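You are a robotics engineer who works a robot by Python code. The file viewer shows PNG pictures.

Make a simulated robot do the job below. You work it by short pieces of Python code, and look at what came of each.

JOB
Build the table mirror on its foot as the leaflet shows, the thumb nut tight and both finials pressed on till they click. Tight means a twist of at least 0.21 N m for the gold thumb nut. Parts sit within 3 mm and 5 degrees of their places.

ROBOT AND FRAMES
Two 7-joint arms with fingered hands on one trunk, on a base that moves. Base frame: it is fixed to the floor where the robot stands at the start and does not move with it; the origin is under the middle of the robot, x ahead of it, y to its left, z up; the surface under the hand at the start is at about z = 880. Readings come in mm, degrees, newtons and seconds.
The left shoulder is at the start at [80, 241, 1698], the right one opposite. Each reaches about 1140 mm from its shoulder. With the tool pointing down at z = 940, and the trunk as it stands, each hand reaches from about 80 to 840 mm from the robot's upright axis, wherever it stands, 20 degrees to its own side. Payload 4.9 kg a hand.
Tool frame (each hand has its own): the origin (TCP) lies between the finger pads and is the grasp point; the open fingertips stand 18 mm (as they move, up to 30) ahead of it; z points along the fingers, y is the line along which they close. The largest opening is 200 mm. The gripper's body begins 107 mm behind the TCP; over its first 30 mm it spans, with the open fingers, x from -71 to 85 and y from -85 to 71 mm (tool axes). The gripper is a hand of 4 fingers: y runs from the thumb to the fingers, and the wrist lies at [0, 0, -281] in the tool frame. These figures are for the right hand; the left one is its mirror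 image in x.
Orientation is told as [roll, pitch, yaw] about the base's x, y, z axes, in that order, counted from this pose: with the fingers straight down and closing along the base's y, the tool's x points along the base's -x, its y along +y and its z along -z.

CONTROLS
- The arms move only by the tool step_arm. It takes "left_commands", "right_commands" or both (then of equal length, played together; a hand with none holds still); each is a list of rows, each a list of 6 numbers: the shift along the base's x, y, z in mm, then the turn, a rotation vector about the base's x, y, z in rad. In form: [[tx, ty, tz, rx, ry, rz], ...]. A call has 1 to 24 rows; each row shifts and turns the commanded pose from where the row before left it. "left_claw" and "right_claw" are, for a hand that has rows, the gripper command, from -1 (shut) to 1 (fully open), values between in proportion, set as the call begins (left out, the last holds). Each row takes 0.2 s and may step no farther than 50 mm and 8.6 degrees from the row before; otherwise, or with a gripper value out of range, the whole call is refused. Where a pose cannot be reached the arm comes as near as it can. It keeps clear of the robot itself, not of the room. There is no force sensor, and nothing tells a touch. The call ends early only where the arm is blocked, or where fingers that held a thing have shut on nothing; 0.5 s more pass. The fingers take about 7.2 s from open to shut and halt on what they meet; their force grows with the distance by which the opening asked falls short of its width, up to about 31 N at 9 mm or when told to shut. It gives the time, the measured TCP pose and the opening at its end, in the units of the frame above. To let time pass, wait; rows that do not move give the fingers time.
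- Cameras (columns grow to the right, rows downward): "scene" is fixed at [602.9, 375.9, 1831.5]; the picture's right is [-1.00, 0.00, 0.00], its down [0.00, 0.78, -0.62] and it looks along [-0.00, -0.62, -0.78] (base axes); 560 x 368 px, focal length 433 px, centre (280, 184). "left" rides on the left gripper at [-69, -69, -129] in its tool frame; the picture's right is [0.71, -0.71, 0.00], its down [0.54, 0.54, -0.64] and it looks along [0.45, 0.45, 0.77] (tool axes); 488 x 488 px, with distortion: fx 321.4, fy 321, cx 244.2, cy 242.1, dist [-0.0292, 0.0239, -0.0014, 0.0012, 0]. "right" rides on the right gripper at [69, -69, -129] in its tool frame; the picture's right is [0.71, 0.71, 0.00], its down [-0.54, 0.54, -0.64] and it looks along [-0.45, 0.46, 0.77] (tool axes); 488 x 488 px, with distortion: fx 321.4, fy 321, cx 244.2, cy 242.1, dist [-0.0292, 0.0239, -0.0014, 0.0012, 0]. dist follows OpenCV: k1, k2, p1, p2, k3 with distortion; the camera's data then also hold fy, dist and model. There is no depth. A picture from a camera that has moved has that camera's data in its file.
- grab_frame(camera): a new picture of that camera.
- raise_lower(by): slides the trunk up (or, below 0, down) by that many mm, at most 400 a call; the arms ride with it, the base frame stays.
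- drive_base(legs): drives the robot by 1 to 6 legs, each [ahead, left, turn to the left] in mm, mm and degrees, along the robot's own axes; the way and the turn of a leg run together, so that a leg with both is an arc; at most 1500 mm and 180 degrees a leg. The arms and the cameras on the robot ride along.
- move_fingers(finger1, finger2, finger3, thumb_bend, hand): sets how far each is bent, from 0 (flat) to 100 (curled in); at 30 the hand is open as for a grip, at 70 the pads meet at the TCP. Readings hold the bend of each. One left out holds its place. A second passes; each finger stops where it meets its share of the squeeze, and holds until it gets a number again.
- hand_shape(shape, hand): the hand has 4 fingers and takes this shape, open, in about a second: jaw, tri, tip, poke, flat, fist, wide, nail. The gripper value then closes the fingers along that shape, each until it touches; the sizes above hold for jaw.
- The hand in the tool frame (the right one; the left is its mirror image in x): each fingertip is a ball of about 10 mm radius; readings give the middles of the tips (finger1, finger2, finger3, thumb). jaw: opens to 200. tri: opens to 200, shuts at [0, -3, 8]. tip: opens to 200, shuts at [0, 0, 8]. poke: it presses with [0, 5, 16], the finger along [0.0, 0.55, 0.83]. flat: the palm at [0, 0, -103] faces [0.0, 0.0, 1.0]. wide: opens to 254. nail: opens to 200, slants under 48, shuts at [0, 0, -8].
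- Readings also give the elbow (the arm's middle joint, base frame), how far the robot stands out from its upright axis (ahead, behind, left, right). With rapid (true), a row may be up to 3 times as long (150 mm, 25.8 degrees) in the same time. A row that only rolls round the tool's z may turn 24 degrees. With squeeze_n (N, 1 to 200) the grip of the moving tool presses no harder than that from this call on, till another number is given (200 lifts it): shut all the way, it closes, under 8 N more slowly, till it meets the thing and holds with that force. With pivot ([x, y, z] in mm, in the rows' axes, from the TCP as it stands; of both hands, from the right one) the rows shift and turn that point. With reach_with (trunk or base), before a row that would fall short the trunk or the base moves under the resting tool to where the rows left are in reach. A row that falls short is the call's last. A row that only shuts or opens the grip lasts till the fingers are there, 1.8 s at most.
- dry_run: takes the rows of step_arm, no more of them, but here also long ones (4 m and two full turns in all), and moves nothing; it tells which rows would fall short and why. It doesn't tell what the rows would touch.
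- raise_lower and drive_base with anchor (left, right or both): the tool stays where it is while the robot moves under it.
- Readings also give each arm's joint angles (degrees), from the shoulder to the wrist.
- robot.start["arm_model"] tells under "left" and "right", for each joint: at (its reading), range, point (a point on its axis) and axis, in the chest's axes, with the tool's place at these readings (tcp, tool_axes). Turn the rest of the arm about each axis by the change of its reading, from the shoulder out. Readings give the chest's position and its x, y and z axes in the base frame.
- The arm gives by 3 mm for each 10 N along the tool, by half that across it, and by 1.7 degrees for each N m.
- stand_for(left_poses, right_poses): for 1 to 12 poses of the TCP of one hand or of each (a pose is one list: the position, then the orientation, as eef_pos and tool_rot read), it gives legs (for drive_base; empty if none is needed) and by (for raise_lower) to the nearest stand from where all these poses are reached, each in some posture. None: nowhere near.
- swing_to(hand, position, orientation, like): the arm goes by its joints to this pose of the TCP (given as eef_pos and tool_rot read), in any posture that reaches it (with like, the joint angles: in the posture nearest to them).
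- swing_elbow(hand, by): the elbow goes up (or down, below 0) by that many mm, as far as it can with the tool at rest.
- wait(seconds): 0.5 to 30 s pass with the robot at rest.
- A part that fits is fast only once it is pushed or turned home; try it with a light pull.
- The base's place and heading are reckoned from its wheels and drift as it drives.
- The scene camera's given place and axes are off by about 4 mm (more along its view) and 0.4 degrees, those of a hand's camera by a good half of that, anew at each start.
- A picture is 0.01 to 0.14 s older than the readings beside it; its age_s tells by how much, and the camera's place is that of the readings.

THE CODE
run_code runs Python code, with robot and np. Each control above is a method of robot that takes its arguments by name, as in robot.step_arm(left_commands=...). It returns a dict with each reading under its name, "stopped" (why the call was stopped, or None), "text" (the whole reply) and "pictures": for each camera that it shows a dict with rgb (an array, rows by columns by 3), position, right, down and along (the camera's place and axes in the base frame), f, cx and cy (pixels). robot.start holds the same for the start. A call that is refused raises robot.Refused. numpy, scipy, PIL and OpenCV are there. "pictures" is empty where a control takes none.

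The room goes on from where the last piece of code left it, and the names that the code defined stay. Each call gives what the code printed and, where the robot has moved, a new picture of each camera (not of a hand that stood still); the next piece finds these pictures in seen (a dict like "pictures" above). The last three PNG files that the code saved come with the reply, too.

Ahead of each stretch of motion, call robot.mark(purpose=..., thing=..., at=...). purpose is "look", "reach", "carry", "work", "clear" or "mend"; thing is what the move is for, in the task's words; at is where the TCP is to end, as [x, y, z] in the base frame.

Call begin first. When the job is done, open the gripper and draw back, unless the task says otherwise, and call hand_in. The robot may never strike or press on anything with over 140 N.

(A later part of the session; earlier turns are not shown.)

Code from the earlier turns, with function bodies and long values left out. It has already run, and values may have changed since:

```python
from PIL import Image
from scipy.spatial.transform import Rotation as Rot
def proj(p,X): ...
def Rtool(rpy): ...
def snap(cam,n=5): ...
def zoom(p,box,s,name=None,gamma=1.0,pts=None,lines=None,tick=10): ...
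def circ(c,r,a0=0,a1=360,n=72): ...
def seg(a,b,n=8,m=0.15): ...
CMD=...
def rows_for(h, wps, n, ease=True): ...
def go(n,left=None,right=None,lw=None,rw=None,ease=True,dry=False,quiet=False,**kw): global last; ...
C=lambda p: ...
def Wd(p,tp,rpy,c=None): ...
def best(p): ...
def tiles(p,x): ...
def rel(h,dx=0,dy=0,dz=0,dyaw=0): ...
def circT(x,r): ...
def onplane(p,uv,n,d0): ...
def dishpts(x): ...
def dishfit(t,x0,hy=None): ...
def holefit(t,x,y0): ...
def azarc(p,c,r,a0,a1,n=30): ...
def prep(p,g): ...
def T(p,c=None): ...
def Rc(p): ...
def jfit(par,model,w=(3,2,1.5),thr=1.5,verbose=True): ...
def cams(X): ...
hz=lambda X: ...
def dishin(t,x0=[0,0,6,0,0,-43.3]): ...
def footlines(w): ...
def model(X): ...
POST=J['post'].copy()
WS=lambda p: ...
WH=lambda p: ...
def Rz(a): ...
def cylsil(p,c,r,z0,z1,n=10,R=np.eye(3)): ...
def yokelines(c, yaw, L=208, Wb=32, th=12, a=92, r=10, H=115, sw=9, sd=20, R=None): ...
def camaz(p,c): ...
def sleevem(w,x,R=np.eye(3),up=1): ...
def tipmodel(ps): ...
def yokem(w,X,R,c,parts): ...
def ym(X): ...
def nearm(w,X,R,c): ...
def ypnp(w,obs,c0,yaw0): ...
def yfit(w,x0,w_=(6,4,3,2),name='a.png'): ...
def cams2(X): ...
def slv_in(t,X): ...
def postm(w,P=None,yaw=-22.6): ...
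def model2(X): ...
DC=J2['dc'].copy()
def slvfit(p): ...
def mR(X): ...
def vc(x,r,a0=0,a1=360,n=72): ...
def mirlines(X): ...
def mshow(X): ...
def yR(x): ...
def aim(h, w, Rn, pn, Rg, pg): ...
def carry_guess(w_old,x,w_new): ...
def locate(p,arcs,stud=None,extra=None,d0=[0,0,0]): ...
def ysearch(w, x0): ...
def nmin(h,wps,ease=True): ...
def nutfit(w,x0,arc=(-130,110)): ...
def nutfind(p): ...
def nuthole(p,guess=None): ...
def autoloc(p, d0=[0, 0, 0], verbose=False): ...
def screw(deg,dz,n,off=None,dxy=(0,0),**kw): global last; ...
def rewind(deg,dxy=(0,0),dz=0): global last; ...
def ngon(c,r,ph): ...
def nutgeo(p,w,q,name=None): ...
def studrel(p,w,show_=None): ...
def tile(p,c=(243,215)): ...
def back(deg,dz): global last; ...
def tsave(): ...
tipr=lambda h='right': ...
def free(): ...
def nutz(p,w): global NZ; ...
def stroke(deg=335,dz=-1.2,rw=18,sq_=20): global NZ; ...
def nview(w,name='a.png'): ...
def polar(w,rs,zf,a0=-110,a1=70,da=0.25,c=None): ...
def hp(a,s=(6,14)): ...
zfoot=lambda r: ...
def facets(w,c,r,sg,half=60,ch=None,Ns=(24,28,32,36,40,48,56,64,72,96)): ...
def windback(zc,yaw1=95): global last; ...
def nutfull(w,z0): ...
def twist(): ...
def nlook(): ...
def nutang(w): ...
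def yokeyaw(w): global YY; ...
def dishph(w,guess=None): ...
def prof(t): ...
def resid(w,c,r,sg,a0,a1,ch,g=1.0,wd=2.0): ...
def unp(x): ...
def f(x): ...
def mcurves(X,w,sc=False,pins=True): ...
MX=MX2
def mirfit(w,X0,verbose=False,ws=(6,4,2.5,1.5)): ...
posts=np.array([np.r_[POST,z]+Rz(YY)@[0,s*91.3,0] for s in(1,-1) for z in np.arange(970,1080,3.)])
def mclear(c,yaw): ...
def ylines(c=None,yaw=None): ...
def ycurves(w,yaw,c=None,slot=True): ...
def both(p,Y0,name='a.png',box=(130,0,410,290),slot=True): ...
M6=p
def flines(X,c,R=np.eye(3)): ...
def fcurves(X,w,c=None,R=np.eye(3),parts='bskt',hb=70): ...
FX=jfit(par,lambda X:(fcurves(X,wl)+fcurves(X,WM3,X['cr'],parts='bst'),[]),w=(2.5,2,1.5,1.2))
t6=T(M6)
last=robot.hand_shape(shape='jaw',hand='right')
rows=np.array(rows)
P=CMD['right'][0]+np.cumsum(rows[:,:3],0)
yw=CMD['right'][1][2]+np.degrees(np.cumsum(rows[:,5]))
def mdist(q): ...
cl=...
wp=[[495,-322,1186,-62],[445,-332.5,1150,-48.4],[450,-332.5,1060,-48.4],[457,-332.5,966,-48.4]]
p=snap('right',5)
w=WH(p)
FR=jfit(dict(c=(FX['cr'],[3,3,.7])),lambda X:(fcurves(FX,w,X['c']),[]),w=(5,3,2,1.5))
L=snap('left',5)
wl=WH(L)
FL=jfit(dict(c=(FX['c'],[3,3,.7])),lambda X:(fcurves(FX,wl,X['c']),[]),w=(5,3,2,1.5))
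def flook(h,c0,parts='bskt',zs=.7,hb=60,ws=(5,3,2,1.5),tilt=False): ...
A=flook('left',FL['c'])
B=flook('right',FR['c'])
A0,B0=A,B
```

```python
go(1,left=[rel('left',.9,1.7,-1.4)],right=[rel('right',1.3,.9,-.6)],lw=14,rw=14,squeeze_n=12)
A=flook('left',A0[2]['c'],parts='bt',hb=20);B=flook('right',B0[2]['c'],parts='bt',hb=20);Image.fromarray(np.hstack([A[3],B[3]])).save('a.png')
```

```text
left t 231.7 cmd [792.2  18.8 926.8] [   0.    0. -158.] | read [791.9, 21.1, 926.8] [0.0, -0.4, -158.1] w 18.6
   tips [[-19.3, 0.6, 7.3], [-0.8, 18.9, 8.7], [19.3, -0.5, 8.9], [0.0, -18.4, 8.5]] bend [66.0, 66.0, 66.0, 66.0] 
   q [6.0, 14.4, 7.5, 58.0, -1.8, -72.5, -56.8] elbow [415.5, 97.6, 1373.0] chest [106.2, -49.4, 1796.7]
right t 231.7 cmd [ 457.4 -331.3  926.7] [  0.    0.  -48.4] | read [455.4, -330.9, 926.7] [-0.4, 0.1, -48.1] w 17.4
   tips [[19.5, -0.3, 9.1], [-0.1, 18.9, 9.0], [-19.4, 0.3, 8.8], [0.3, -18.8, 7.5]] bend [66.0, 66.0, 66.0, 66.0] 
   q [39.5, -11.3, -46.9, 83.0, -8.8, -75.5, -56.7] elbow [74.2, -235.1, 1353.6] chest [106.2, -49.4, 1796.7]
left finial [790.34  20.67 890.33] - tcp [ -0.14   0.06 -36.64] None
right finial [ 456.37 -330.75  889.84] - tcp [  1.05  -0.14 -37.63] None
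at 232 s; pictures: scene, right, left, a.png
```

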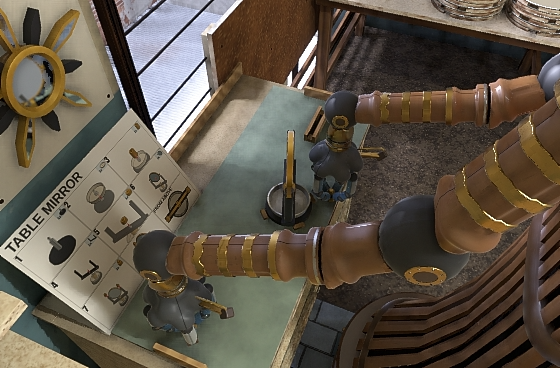

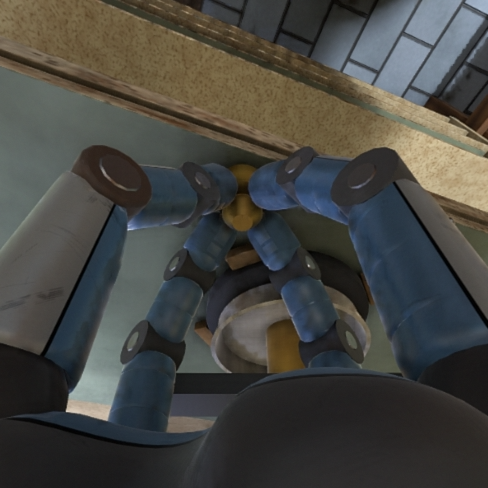

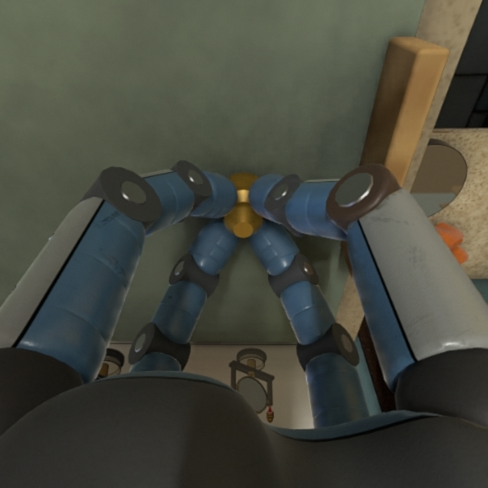

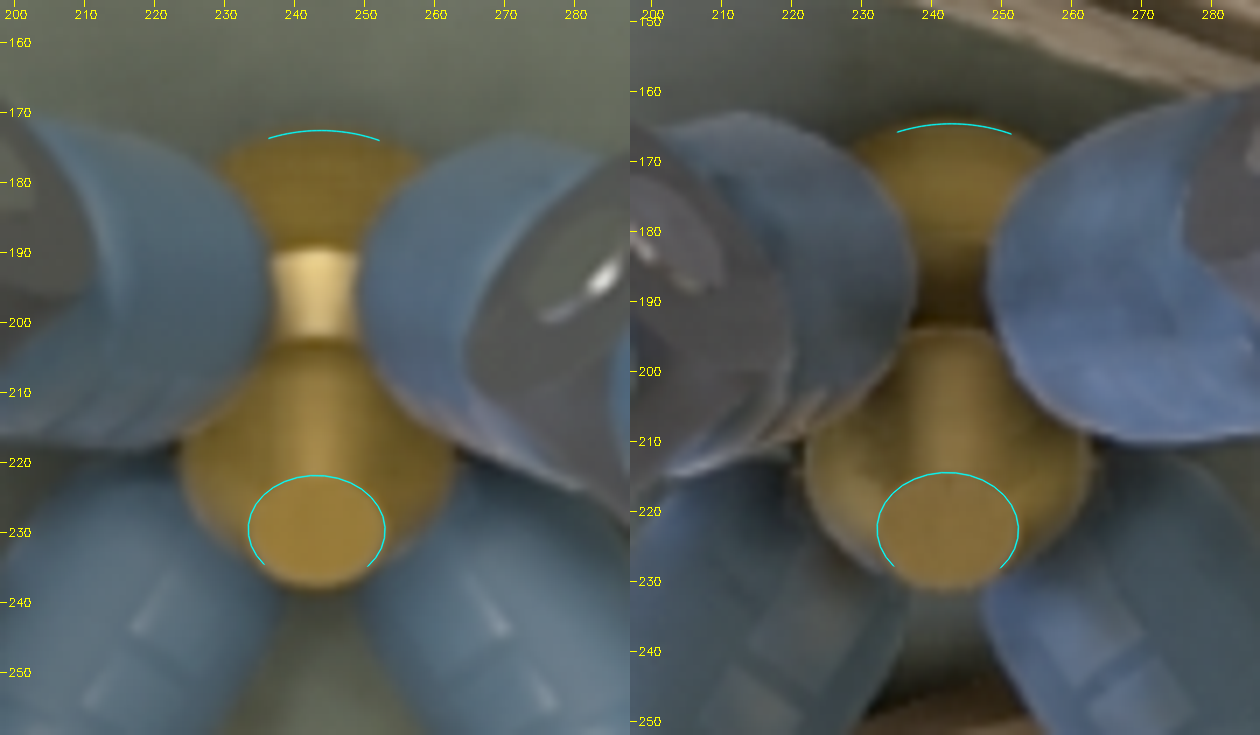

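```python
YY=-3.15;PL=np.r_[POST,1078.8]+Rz(YY)@[0,91.3,0];PR=np.r_[POST,1078.8]+Rz(YY)@[0,-91.3,0];print(PL,PR)
wl_=[[792.2,18.8,975,-158],[745,-25,1075,-153],[620,-150,1142,-141],[575.3,-212.8,1131,-138.2]]
wr_=[[457.4,-331.3,975,-48.4],[470,-375,1080,-48.4],[520,-400,1140,-48.4],[565.4,-395.3,1131,-48.4]]
def handpts(): # (point, radius) in tool frame
    o=[]
    for a in range(4):
        d=np.array([np.cos(a*np.pi/2),np.sin(a*np.pi/2),0])
        for r,z,q in((19,13,10),(30,3,11),(40,-10,12),(50,-28,12),(61,-48,14),(55,-80,14),(45,-115,24)): o.append([*(d*r+[0,0,z]),q])
    return np.array(o+[[0,0,24,13.5]])
def pathclear(h,wp,n):
    rows,_=rows_for(h,wp,n);rows=np.array(rows);P=CMD[h][0]+np.cumsum(rows[:,:3],0);yw=CMD[h][1][2]+np.degrees(np.cumsum(rows[:,5]));H=handpts();o=[]
    for i in range(n):
        q=P[i]+H[:,:3]@Rtool([0,0,yw[i]]).T;o.append((round((mdist(q)-H[:,3]).min()),round((np.linalg.norm(q[:,None]-posts[None],axis=2).min(1)-H[:,3]).min()-10)))
    print(h,o)
pathclear('left',wl_,22);pathclear('right',wr_,22)
go(24,left=wl_+[[575.3,-212.8,1100,-138.2]],right=wr_+[[565.4,-395.3,1100,-48.4]],dry=True)
```

```text
[ 573.68 -212.51 1078.8 ] [ 563.64 -394.83 1078.8 ]
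left [(264, 240), (263, 240), (263, 240), (260, 239), (253, 233), (242, 223), (229, 208), (214, 193), (199, 178), (184, 164), (168, 149), (151, 134), (134, 119), (119, 101), (101, 86), (84, 71), (69, 58), (55, 45), (41, 33), (28, 20), (18, 11), (9, 6)]
right [(46, 44), (45, 44), (45, 44), (45, 44), (45, 44), (45, 43), (44, 42), (42, 39), (40, 38), (37, 40), (34, 44), (30, 47), (26, 47), (27, 48), (28, 46), (26, 43), (25, 38), (20, 30), (18, 23), (15, 15), (13, 10), (10, 6)]
every row is in reach
left fingertips at the last pose, as now bent (base frame): [[560.0, -224.0, 1092.0], [585.0, -225.0, 1092.0], [587.0, -200.0, 1092.0], [562.0, -198.0, 1092.0]]
right fingertips at the last pose, as now bent (base frame): [[551.0, -381.0, 1093.0], [576.0, -383.0, 1092.0], [575.0, -409.0, 1093.0], [549.0, -407.0, 1092.0]]
at 232 s; pictures: scene
```

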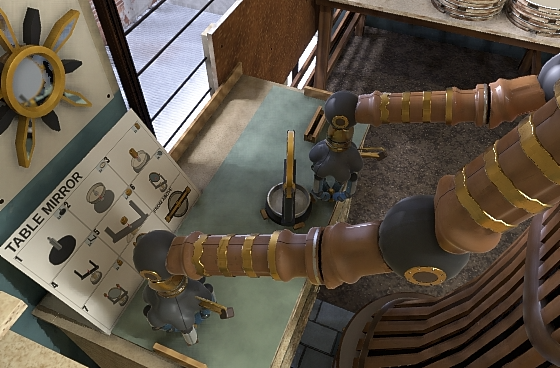

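```python
robot.mark(purpose='carry',thing='finials',at=[563.6,-394.8,1110])
go(22,left=wl_,right=wr_)
A=flook('left',best(snap('left',1))[0]+[0,0,-36.8],parts='bt',hb=20);B=flook('right',best(snap('right',1))[0]+[1,0,-37.6],parts='bt',hb=20);Image.fromarray(np.hstack([A[3],B[3]])).save('a.png')
MS={**MX,'c':np.r_[POST,1065.8]+[0,.3,0],'yaw':YY,'t':np.array([0,0.])}
for K,nm in((A,'b.png'),(B,'c.png')): zoom(K[1],(90,20,400,300),3.5,nm,0.6,lines=[proj(K[1],k) for k in ylines()+mirlines(MS)+[circ(DC,56.18)]],tick=20)
```

```text
left t 237.4 cmd [ 575.3 -212.8 1131. ] [   0.     0.  -138.2] | read [572.5, -212.5, 1129.9] [0.0, -0.5, -138.6] w 16.2
   tips [[-17.1, -0.5, 7.4], [0.2, 16.8, 8.6], [17.6, 0.4, 8.0], [-0.5, -16.1, 6.8]] bend [67.0, 67.0, 67.0, 67.0] 
   q [-15.3, 1.0, -9.9, 103.2, 0.7, -104.0, 0.8] elbow [302.3, 101.9, 1351.0] chest [105.0, -52.0, 1798.2]
right t 237.4 cmd [ 565.4 -395.3 1131. ] [  0.    0.  -48.4] | read [562.7, -393.4, 1131.5] [-0.3, 0.1, -48.2] w 18.0
   tips [[15.9, 0.2, 6.7], [-0.2, 16.7, 7.3], [-16.8, -0.2, 6.8], [0.1, -17.7, 6.8]] bend [68.0, 68.0, 68.0, 66.0] 
   q [34.1, 8.3, -53.2, 98.4, 6.6, -103.4, -45.5] elbow [152.7, -361.7, 1360.0] chest [105.0, -52.0, 1798.2]
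left finial [ 571.83 -212.06 1095.78] - tcp [ -0.91   0.15 -34.98] None
right finial [ 562.38 -393.52 1096.05] - tcp [ -0.15  -0.36 -35.23] None
at 237 s; pictures: scene, right, left, a.png, b.png, c.png
```

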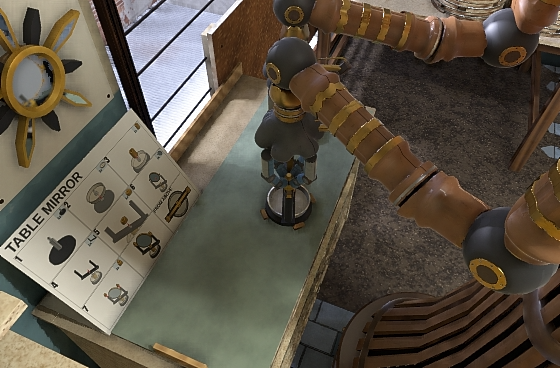

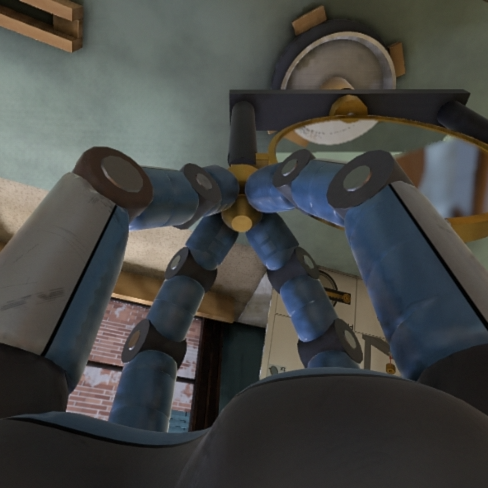

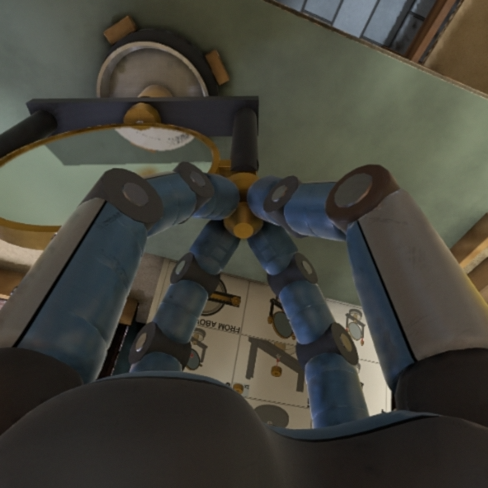

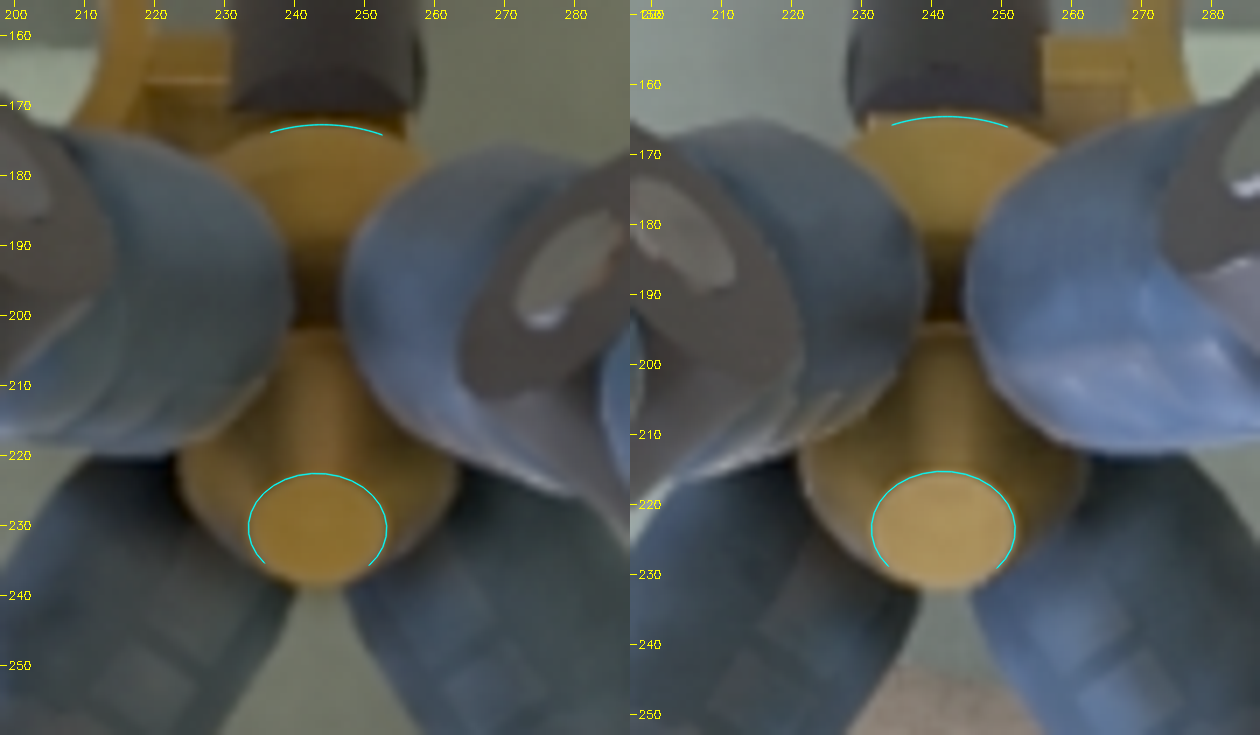

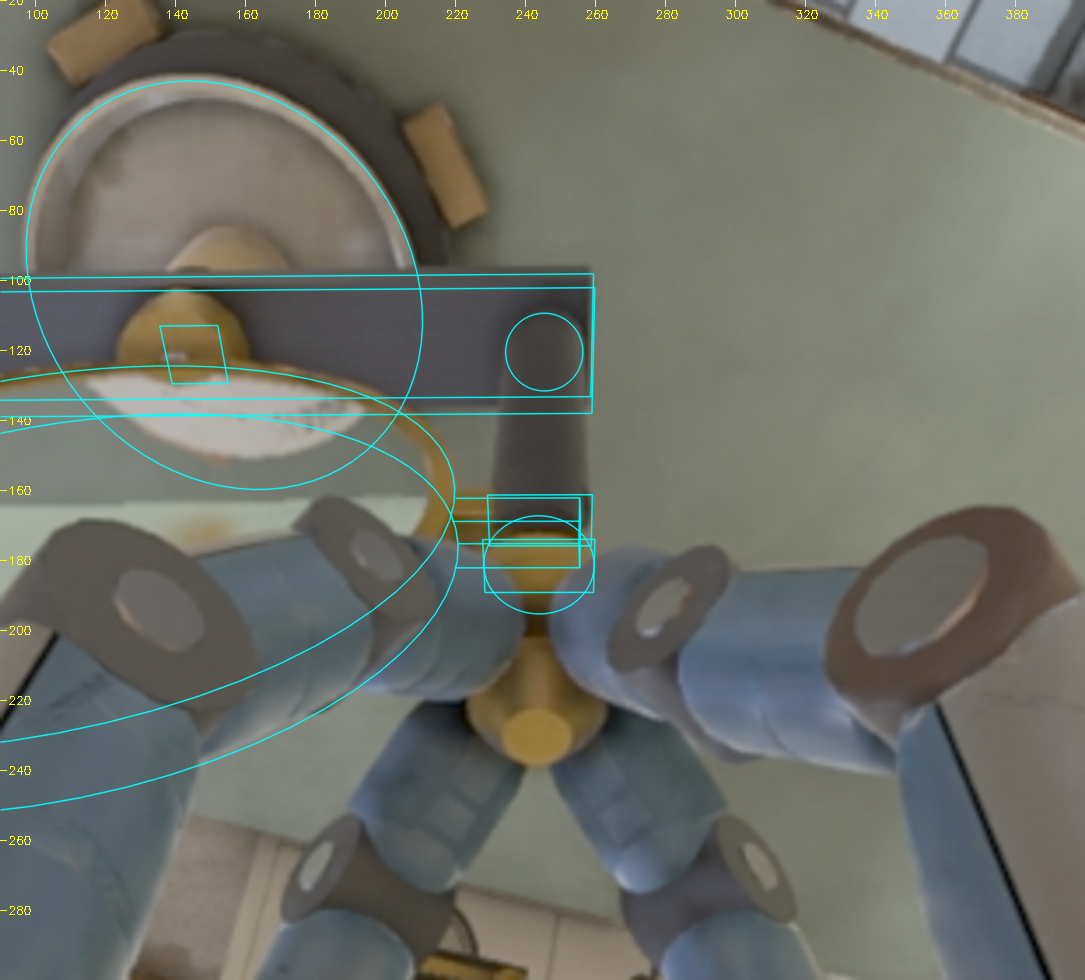

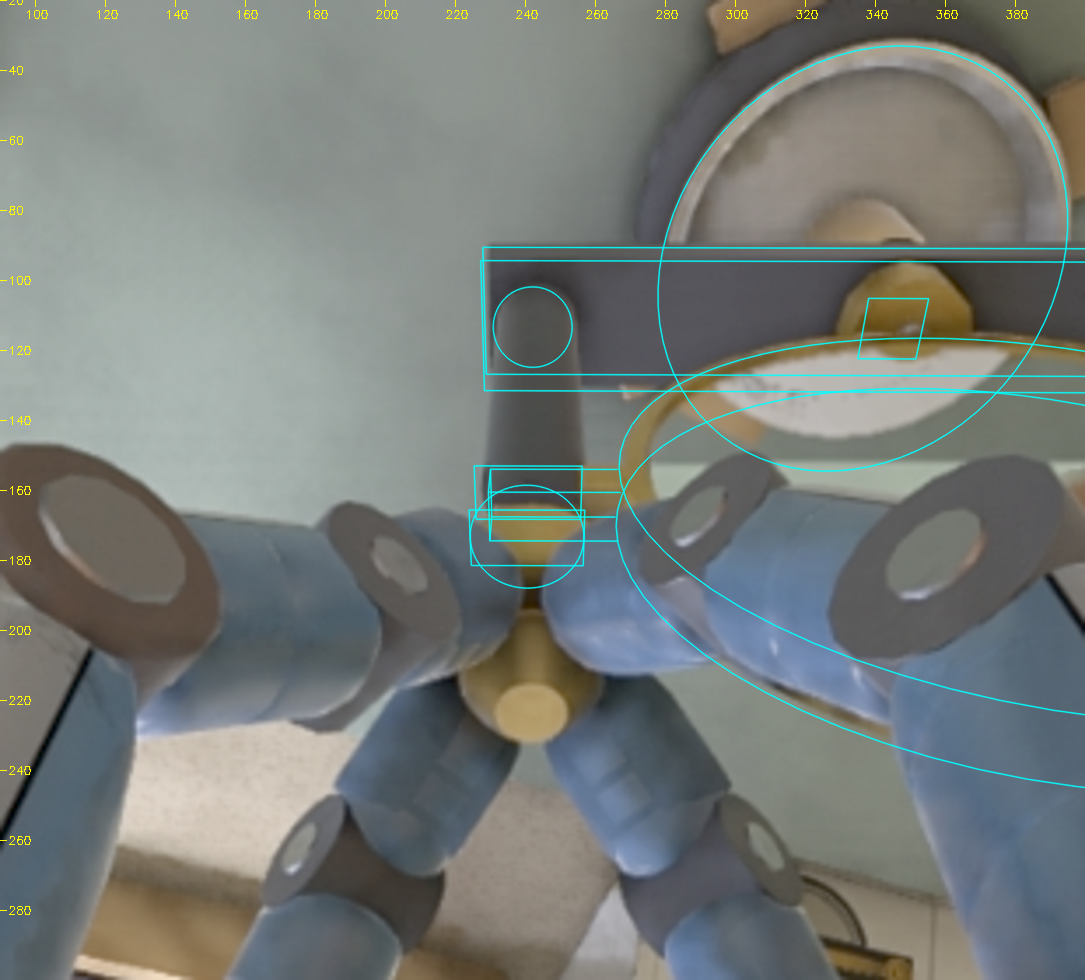

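```python
def scurves(w,s,top=True):
    c=np.r_[POST,966];R=Rz(YY);Ty=lambda l:np.asarray(l,float)@R.T+c
    M=[(w,circ(DC,56.18,YY+118,YY+242,50),1),(w,Ty(seg([-16.15,s*68,-12],[-16.15,s*103,-12],14,.05)),0,[0,1,0]),(w,Ty(seg([-16.15,-s*68,-12],[-16.15,-s*103,-12],12,.05)),0,[0,1,0]),
       (w,Ty(seg([-16.15,s*20,-12],[-16.15,s*45,-12],10,.05)),0,[0,1,0]),(w,Ty(seg([-16.15,s*104,0],[16.15,s*104,0],10)),0,[0,1,0]),(w,Ty(seg([16.15,s*60,0],[16.15,s*78,0],6)),0,[0,1,0])]
    pc=Ty([0,s*91.3,0]);M+=[(w,k,0,[0,1,0]) for k in cylsil(w,pc,10,55,82)]
    if top: M+=[(w,Ty(seg([-5.4,s*84,112.8],[-5.4,s*99,112.8],12,.05)),0,[1,0,-1]),(w,Ty(seg([-4.8,s*76,94.8],[-4.8,s*81,94.8],5)),0,[1,0,-1])]
    return M
FZ={'left':-37.2,'right':-37.5}
def floc(h,top=True,zs=.25,n=6,verbose=False):
    s=1 if h=='left' else -1;p=snap(h,n);b=best(p)
    Z=jfit(dict(d=([0,0,0],.9),r=([0,0,0],.1)),lambda X:(scurves(Wd(p,b[0]+X['d'],b[1]+X['r']),s,top),[]),w=(4,3,2,1.5),thr=2,verbose=verbose)
    w=Wd(p,b[0]+Z['d'],b[1]+Z['r'])
    X=jfit(dict(c=(w['tp']+[0,0,FZ[h]],[3,3,zs])),lambda X:(fcurves(FX,w,X['c'],parts='bt' if not top else 't',hb=20),[]),w=(4,2.5,1.5),verbose=False)
    P=PL if s>0 else PR
    print(h,'hand',w['tp'].round(2),'read',b[0].round(1),b[1].round(2),'- cmd',(w['tp']-CMD[h][0]).round(2),'| finial-tcp',(X['c']-w['tp']).round(2),'finial - post top',(X['c']-P).round(2))
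    return p,w,X['c']-P,zoom(w,(180,80,310,250),5,None,0.6,lines=[proj(w,k[1]) for k in scurves(w,s,top)+fcurves(FX,w,X['c'],parts='bt',hb=20)])
A=floc('left',verbose=True);B=floc('right',verbose=True);Image.fromarray(np.hstack([A[3],B[3]])).save('a.png');A1,B1=A,B
```

```text
n 127 med px 0.1
  d [0.29 0.07 0.82] +- [0.26 0.13 0.38]
  r [0.08 0.24 0.04] +- [0.05 0.07 0.05]
left hand [ 573.04 -212.14 1131.58] read [ 572.7 -212.2 1130.8] [   0.05   -0.5  -138.6 ] - cmd [-2.26  0.66  0.58] | finial-tcp [  0.86   0.02 -37.18] finial - post top [ 0.22  0.38 15.6 ]
n 137 med px 0.2
  d [-0.36 -1.22  1.7 ] +- [0.24 0.15 0.38]
  r [ 0.16 -0.12 -0.26] +- [0.05 0.07 0.06]
right hand [ 562.18 -394.39 1132.98] read [ 562.5 -393.2 1131.3] [ -0.27   0.07 -48.17] - cmd [-3.22  0.91  1.98] | finial-tcp [  1.56  -0.48 -37.43] finial - post top [ 0.09 -0.03 16.75]
at 237 s; pictures: a.png
```

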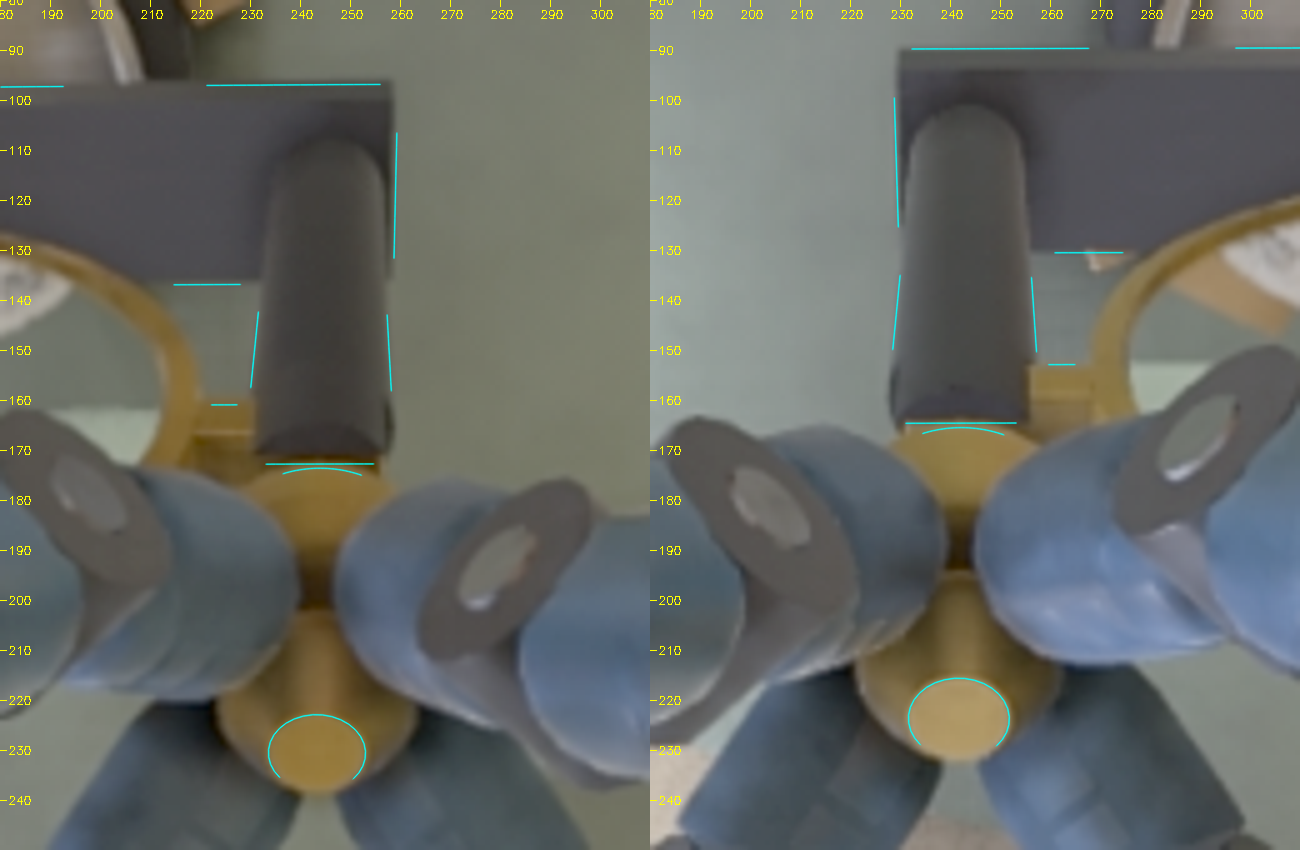

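```python
go(4,left=[rel('left',-.6,-.4,-14.1)],right=[rel('right',-.3,0,-15.2)])
A=floc('left',top=False);B=floc('right',top=False);Image.fromarray(np.hstack([A[3],B[3]])).save('a.png');A2,B2=A,B
```

```text
left t 238.6 cmd [ 574.7 -213.2 1116.9] [   0.     0.  -138.2] | read [572.9, -211.3, 1117.4] [-0.1, -0.5, -138.6] w 16.2
   tips [[-17.1, -0.5, 7.4], [0.2, 16.8, 8.6], [17.6, 0.4, 8.0], [-0.5, -16.1, 6.8]] bend [67.0, 67.0, 67.0, 67.0] 
   q [-15.3, 0.7, -9.9, 101.6, 0.6, -102.1, 0.8] elbow [301.8, 105.2, 1349.9] chest [104.9, -52.0, 1798.2]
right t 238.6 cmd [ 565.1 -395.3 1115.8] [  0.    0.  -48.4] | read [561.7, -395.0, 1117.1] [-0.3, 0.1, -48.2] w 17.7
   tips [[15.9, 0.2, 6.7], [-0.1, 16.7, 6.7], [-16.8, -0.2, 6.8], [0.1, -17.7, 6.8]] bend [68.0, 68.0, 67.0, 66.0] 
   q [34.0, 8.0, -53.0, 96.5, 6.3, -101.5, -45.9] elbow [146.8, -360.0, 1359.1] chest [104.9, -52.0, 1798.2]
left hand [ 573.26 -212.2  1118.68] read [ 572.2 -211.7 1117.4] [  -0.1    -0.51 -138.57] - cmd [-1.44  1.    1.78] | finial-tcp [  0.06   0.09 -36.85] finial - post top [-0.36  0.39  3.03]
right hand [ 563.09 -395.25 1118.62] read [ 562.1 -394.9 1117.2] [ -0.36   0.13 -48.25] - cmd [-2.01  0.05  2.82] | finial-tcp [  0.81  -0.38 -37.18] finial - post top [ 0.25 -0.8   2.64]
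at 239 s; pictures: scene, right, left, a.png
```

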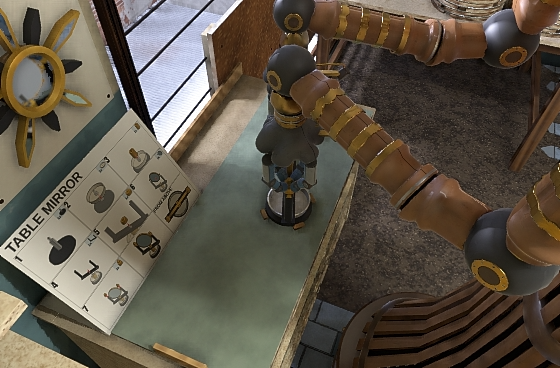

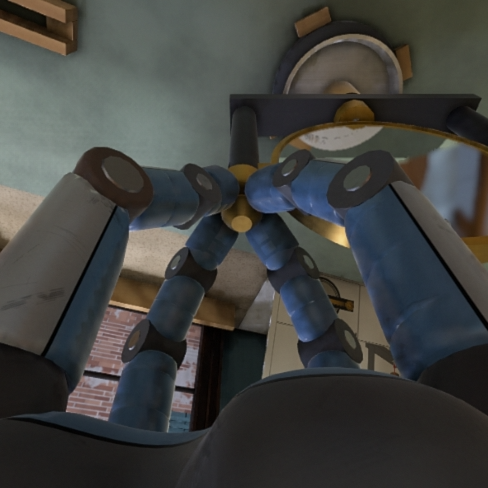

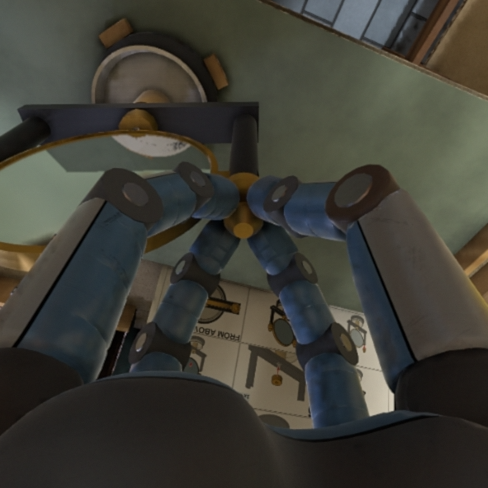

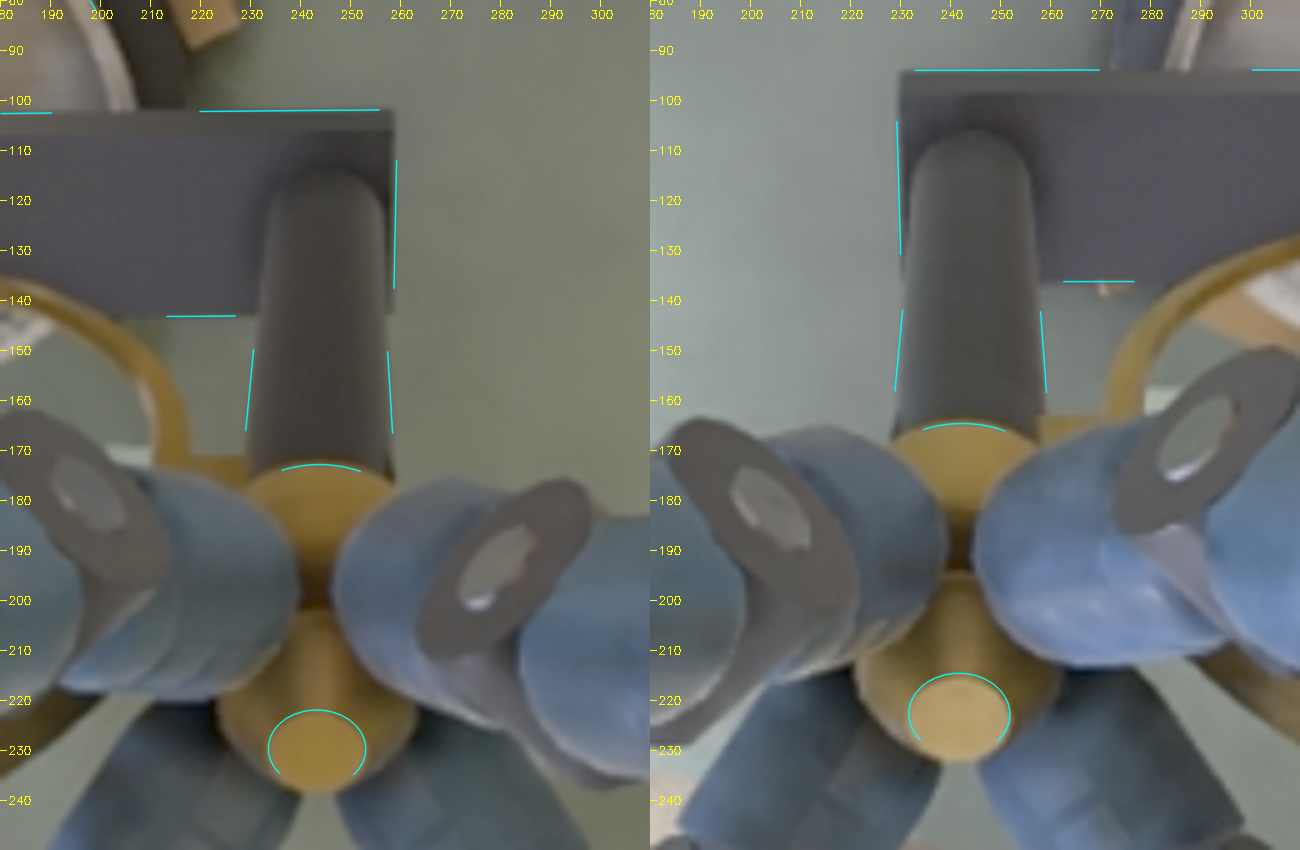

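```python
go(4,left=[rel('left',.1,-.4,-1),rel('left',.1,-.4,-7.5)],right=[rel('right',-.2,.8,-1),rel('right',-.2,.8,-7.1)])
A=floc('left',top=False);B=floc('right',top=False);Image.fromarray(np.hstack([A[3],B[3]])).save('a.png');A3,B3=A,B
```

```text
left t 239.7 cmd [ 574.8 -213.6 1109.4] [   0.     0.  -138.2] | read [574.1, -211.9, 1108.9] [-0.1, -0.5, -138.6] w 16.0
   tips [[-17.1, -0.5, 7.4], [0.2, 16.8, 8.6], [17.6, 0.4, 8.0], [-0.5, -16.1, 6.8]] bend [67.0, 67.0, 67.0, 67.0] 
   q [-15.3, 0.7, -9.9, 100.7, 0.6, -101.2, 0.8] elbow [301.8, 105.2, 1349.9] chest [104.9, -51.9, 1798.2]
right t 239.7 cmd [ 564.9 -394.5 1108.7] [  0.    0.  -48.4] | read [562.9, -392.7, 1109.7] [-0.3, 0.1, -48.2] w 17.7
   tips [[15.9, 0.2, 6.7], [-0.1, 16.7, 6.7], [-16.8, -0.2, 6.8], [0.1, -17.7, 6.8]] bend [68.0, 68.0, 67.0, 66.0] 
   q [33.9, 7.8, -53.0, 95.6, 6.1, -100.4, -46.0] elbow [148.5, -354.7, 1360.2] chest [104.9, -51.9, 1798.2]
left hand [ 573.77 -212.74 1111.86] read [ 572.8 -211.9 1110. ] [  -0.06   -0.47 -138.58] - cmd [-1.03  0.86  2.46] | finial-tcp [  0.07   0.11 -36.85] finial - post top [ 0.16 -0.12 -3.78]
right hand [ 563.03 -394.22 1110.91] read [ 562.6 -392.4 1109.6] [ -0.31   0.1  -48.2 ] - cmd [-1.87  0.28  2.21] | finial-tcp [  0.79  -0.38 -37.19] finial - post top [ 0.18  0.23 -5.08]
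at 240 s; pictures: scene, right, left, a.png
```

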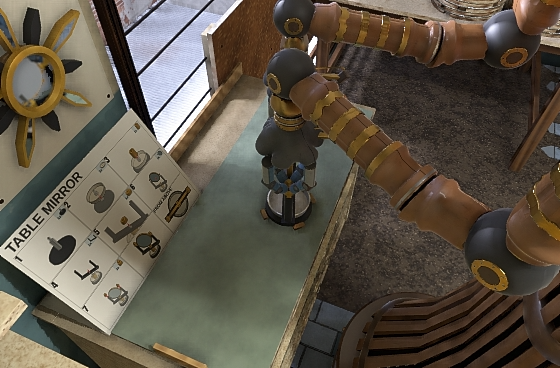

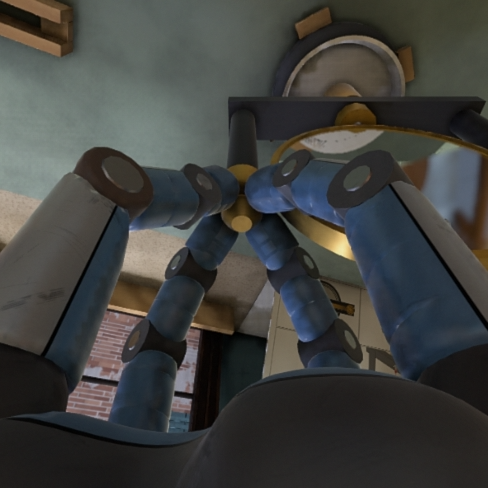

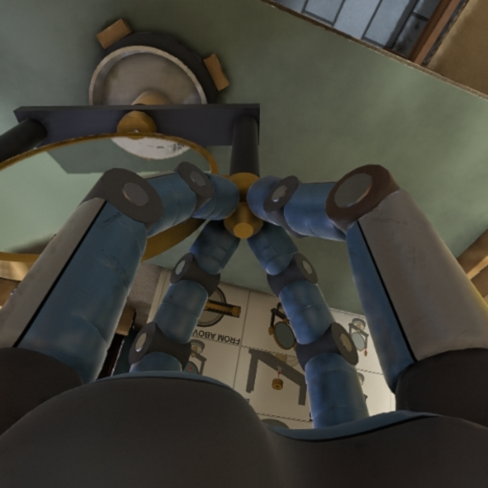

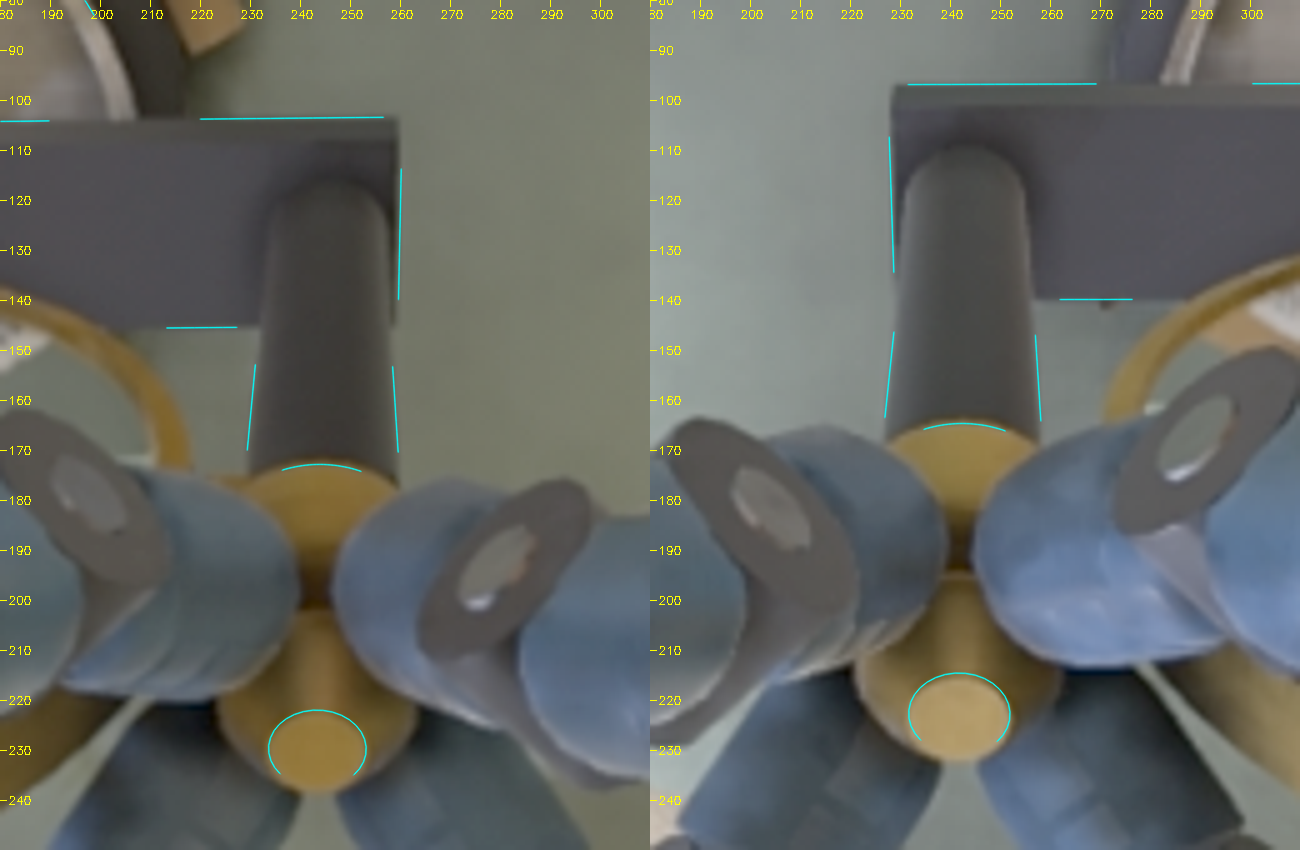

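```python
robot.mark(purpose='work',thing='finials',at=[563.6,-394.8,1106])
go(5,left=[rel('left',dz=-9.2)],right=[rel('right',dz=-8.2)])
A=floc('left',top=False,zs=1);B=floc('right',top=False,zs=1);Image.fromarray(np.hstack([A[3],B[3]])).save('a.png');A4,B4=A,B
```

```text
left t 241.2 cmd [ 574.8 -213.6 1100.2] [   0.     0.  -138.2] | read [572.5, -212.2, 1107.1] [0.1, -0.5, -138.6] w 16.6
   tips [[-17.1, 0.4, 6.7], [-0.1, 15.8, 7.0], [15.8, -0.3, 6.8], [-0.5, -16.1, 6.8]] bend [68.0, 68.0, 68.0, 66.0] 
   q [-15.2, 0.9, -9.9, 99.8, 0.6, -100.5, 0.7] elbow [301.5, 103.1, 1354.4] chest [101.5, -50.2, 1798.5]
right t 241.2 cmd [ 564.9 -394.5 1100.5] [  0.    0.  -48.4] | read [561.5, -394.3, 1107.1] [-0.2, -0.1, -48.3] w 17.3
   tips [[15.9, 0.2, 6.7], [0.0, 16.1, 6.8], [-16.8, -0.2, 6.8], [0.1, -16.4, 6.8]] bend [68.0, 68.0, 68.0, 67.0] 
   q [33.8, 8.0, -52.9, 94.9, 6.2, -99.7, -46.0] elbow [148.5, -357.1, 1359.0] chest [101.5, -50.2, 1798.5]
left hand [ 573.43 -212.68 1108.9 ] read [ 572.2 -212.  1107.3] [   0.14   -0.47 -138.62] - cmd [-1.37  0.92  8.7 ] | finial-tcp [ -0.43   0.17 -35.2 ] finial - post top [-0.68 -0.   -5.1 ]
right hand [ 562.85 -394.6  1108.91] read [ 562.3 -393.8 1107.2] [ -0.15  -0.13 -48.25] - cmd [-2.05 -0.1   8.41] | finial-tcp [  0.28  -0.16 -34.78] finial - post top [-0.51  0.07 -4.67]
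at 241 s; pictures: scene, left, a.png
```

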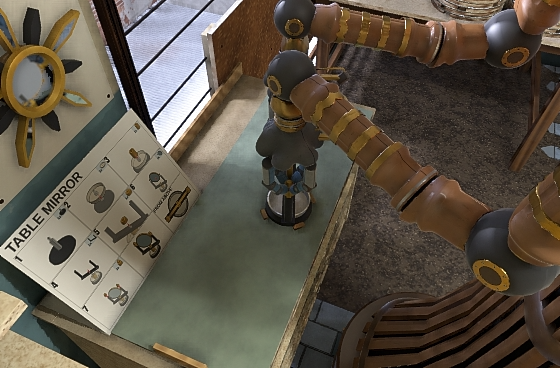

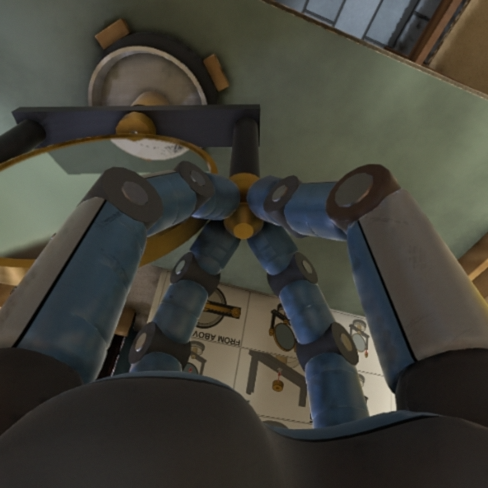

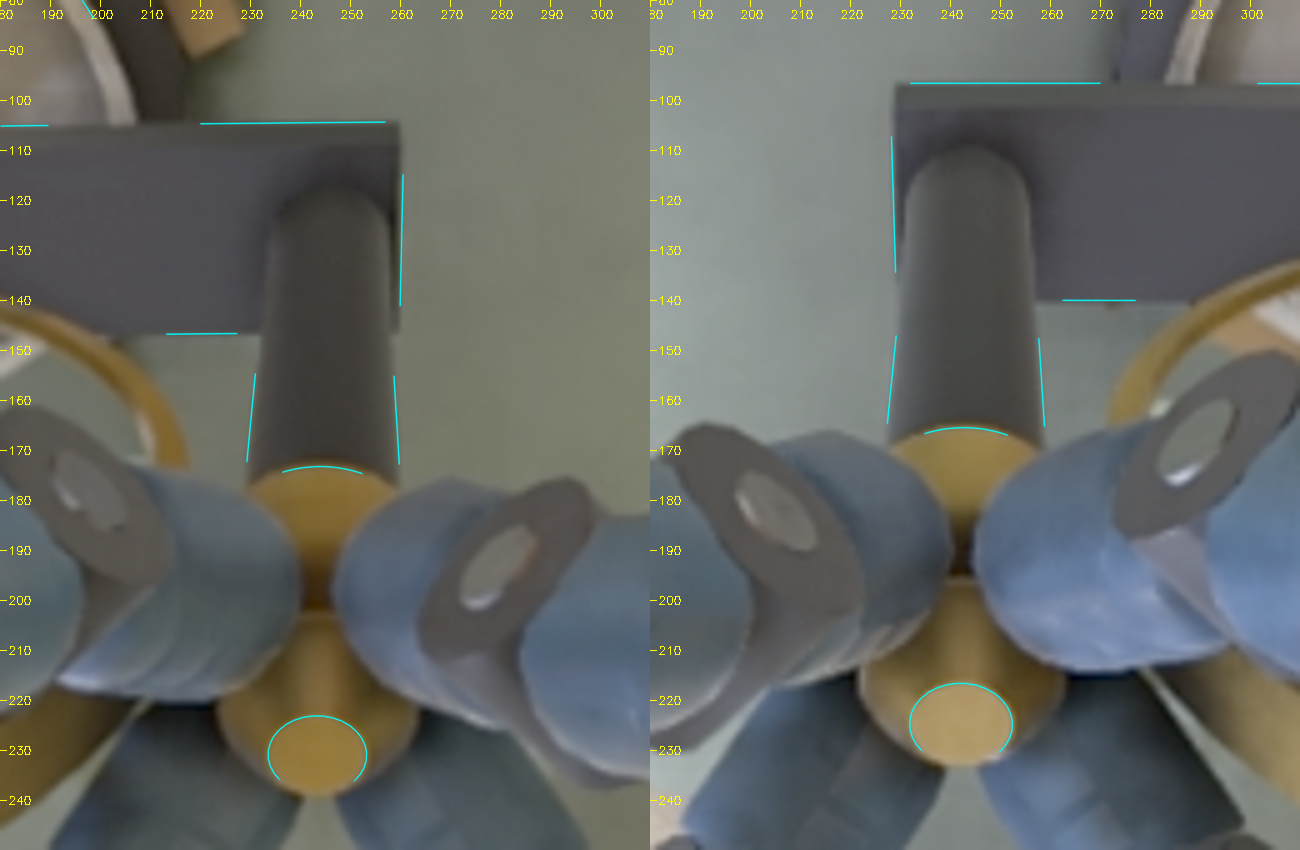

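```python
go(4,left=[rel('left',dx=.5,dz=-6.5)],right=[rel('right',dx=.5,dz=-6.8)])
A=floc('left',top=False,zs=1);B=floc('right',top=False,zs=1);Image.fromarray(np.hstack([A[3],B[3]])).save('a.png');A5,B5=A,B
def fdepth(K,h):
    w=K[1];P=PL if h=='left' else PR
    X=jfit(dict(c=(P+[0,0,-6],[.01,.5,5])),lambda X:(fcurves(FX,w,X['c'],parts='b',hb=25),[]),w=(4,2.5,1.5),verbose=False)
    X2=jfit(dict(c=(P+[0,0,-6],[.01,.5,5])),lambda X:(fcurves(FX,w,X['c'],parts='t'),[]),w=(4,2.5,1.5),verbose=False)
    return round(X['c'][2]-P[2],2),round(X2['c'][2]-P[2],2)
print('left',[fdepth(K,'left') for K in(A3,A4,A5)]);print('right',[fdepth(K,'right') for K in(B3,B4,B5)])
```

```text
left t 242.3 cmd [ 575.3 -213.6 1093.7] [   0.     0.  -138.2] | read [573.0, -213.1, 1105.0] [0.2, -0.6, -138.5] w 18.0
   tips [[-17.1, -0.9, 7.4], [0.0, 14.7, 7.9], [15.8, -0.3, 6.8], [-0.5, -16.1, 6.8]] bend [68.0, 69.0, 68.0, 66.0] 
   q [-15.2, 1.1, -9.9, 99.3, 0.7, -100.2, 0.6] elbow [302.1, 100.5, 1349.0] chest [97.2, -48.5, 1798.5]
right t 242.3 cmd [ 565.4 -394.5 1093.7] [  0.    0.  -48.4] | read [562.6, -393.4, 1106.0] [-0.2, -0.3, -48.2] w 18.5
   tips [[15.9, -0.6, 6.6], [0.0, 16.1, 6.8], [-16.8, -0.2, 6.8], [0.1, -16.4, 6.8]] bend [69.0, 68.0, 68.0, 66.0] 
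   q [33.6, 8.2, -52.8, 94.4, 6.3, -99.2, -45.9] elbow [153.0, -360.2, 1358.3] chest [97.2, -48.5, 1798.5]
left hand [ 574.   -212.76 1107.45] read [ 572.5 -212.7 1105.6] [   0.23   -0.57 -138.57] - cmd [-1.3   0.84 13.75] | finial-tcp [ -0.89   0.4  -34.25] finial - post top [-0.57  0.14 -5.59]
right hand [ 563.19 -394.36 1108.36] read [ 562.4 -393.4 1106.3] [ -0.18  -0.35 -48.18] - cmd [-2.21  0.14 14.66] | finial-tcp [  0.18  -0.3  -34.09] finial - post top [-0.27  0.17 -4.53]
left [(np.float64(-3.65), np.float64(-2.83)), (np.float64(-6.48), np.float64(-5.93)), (np.float64(-6.78), np.float64(-6.23))]
right [(np.float64(-4.87), np.float64(-3.8)), (np.float64(-5.79), np.float64(-5.28)), (np.float64(-5.17), np.float64(-4.78))]
at 242 s; pictures: scene, a.png
```

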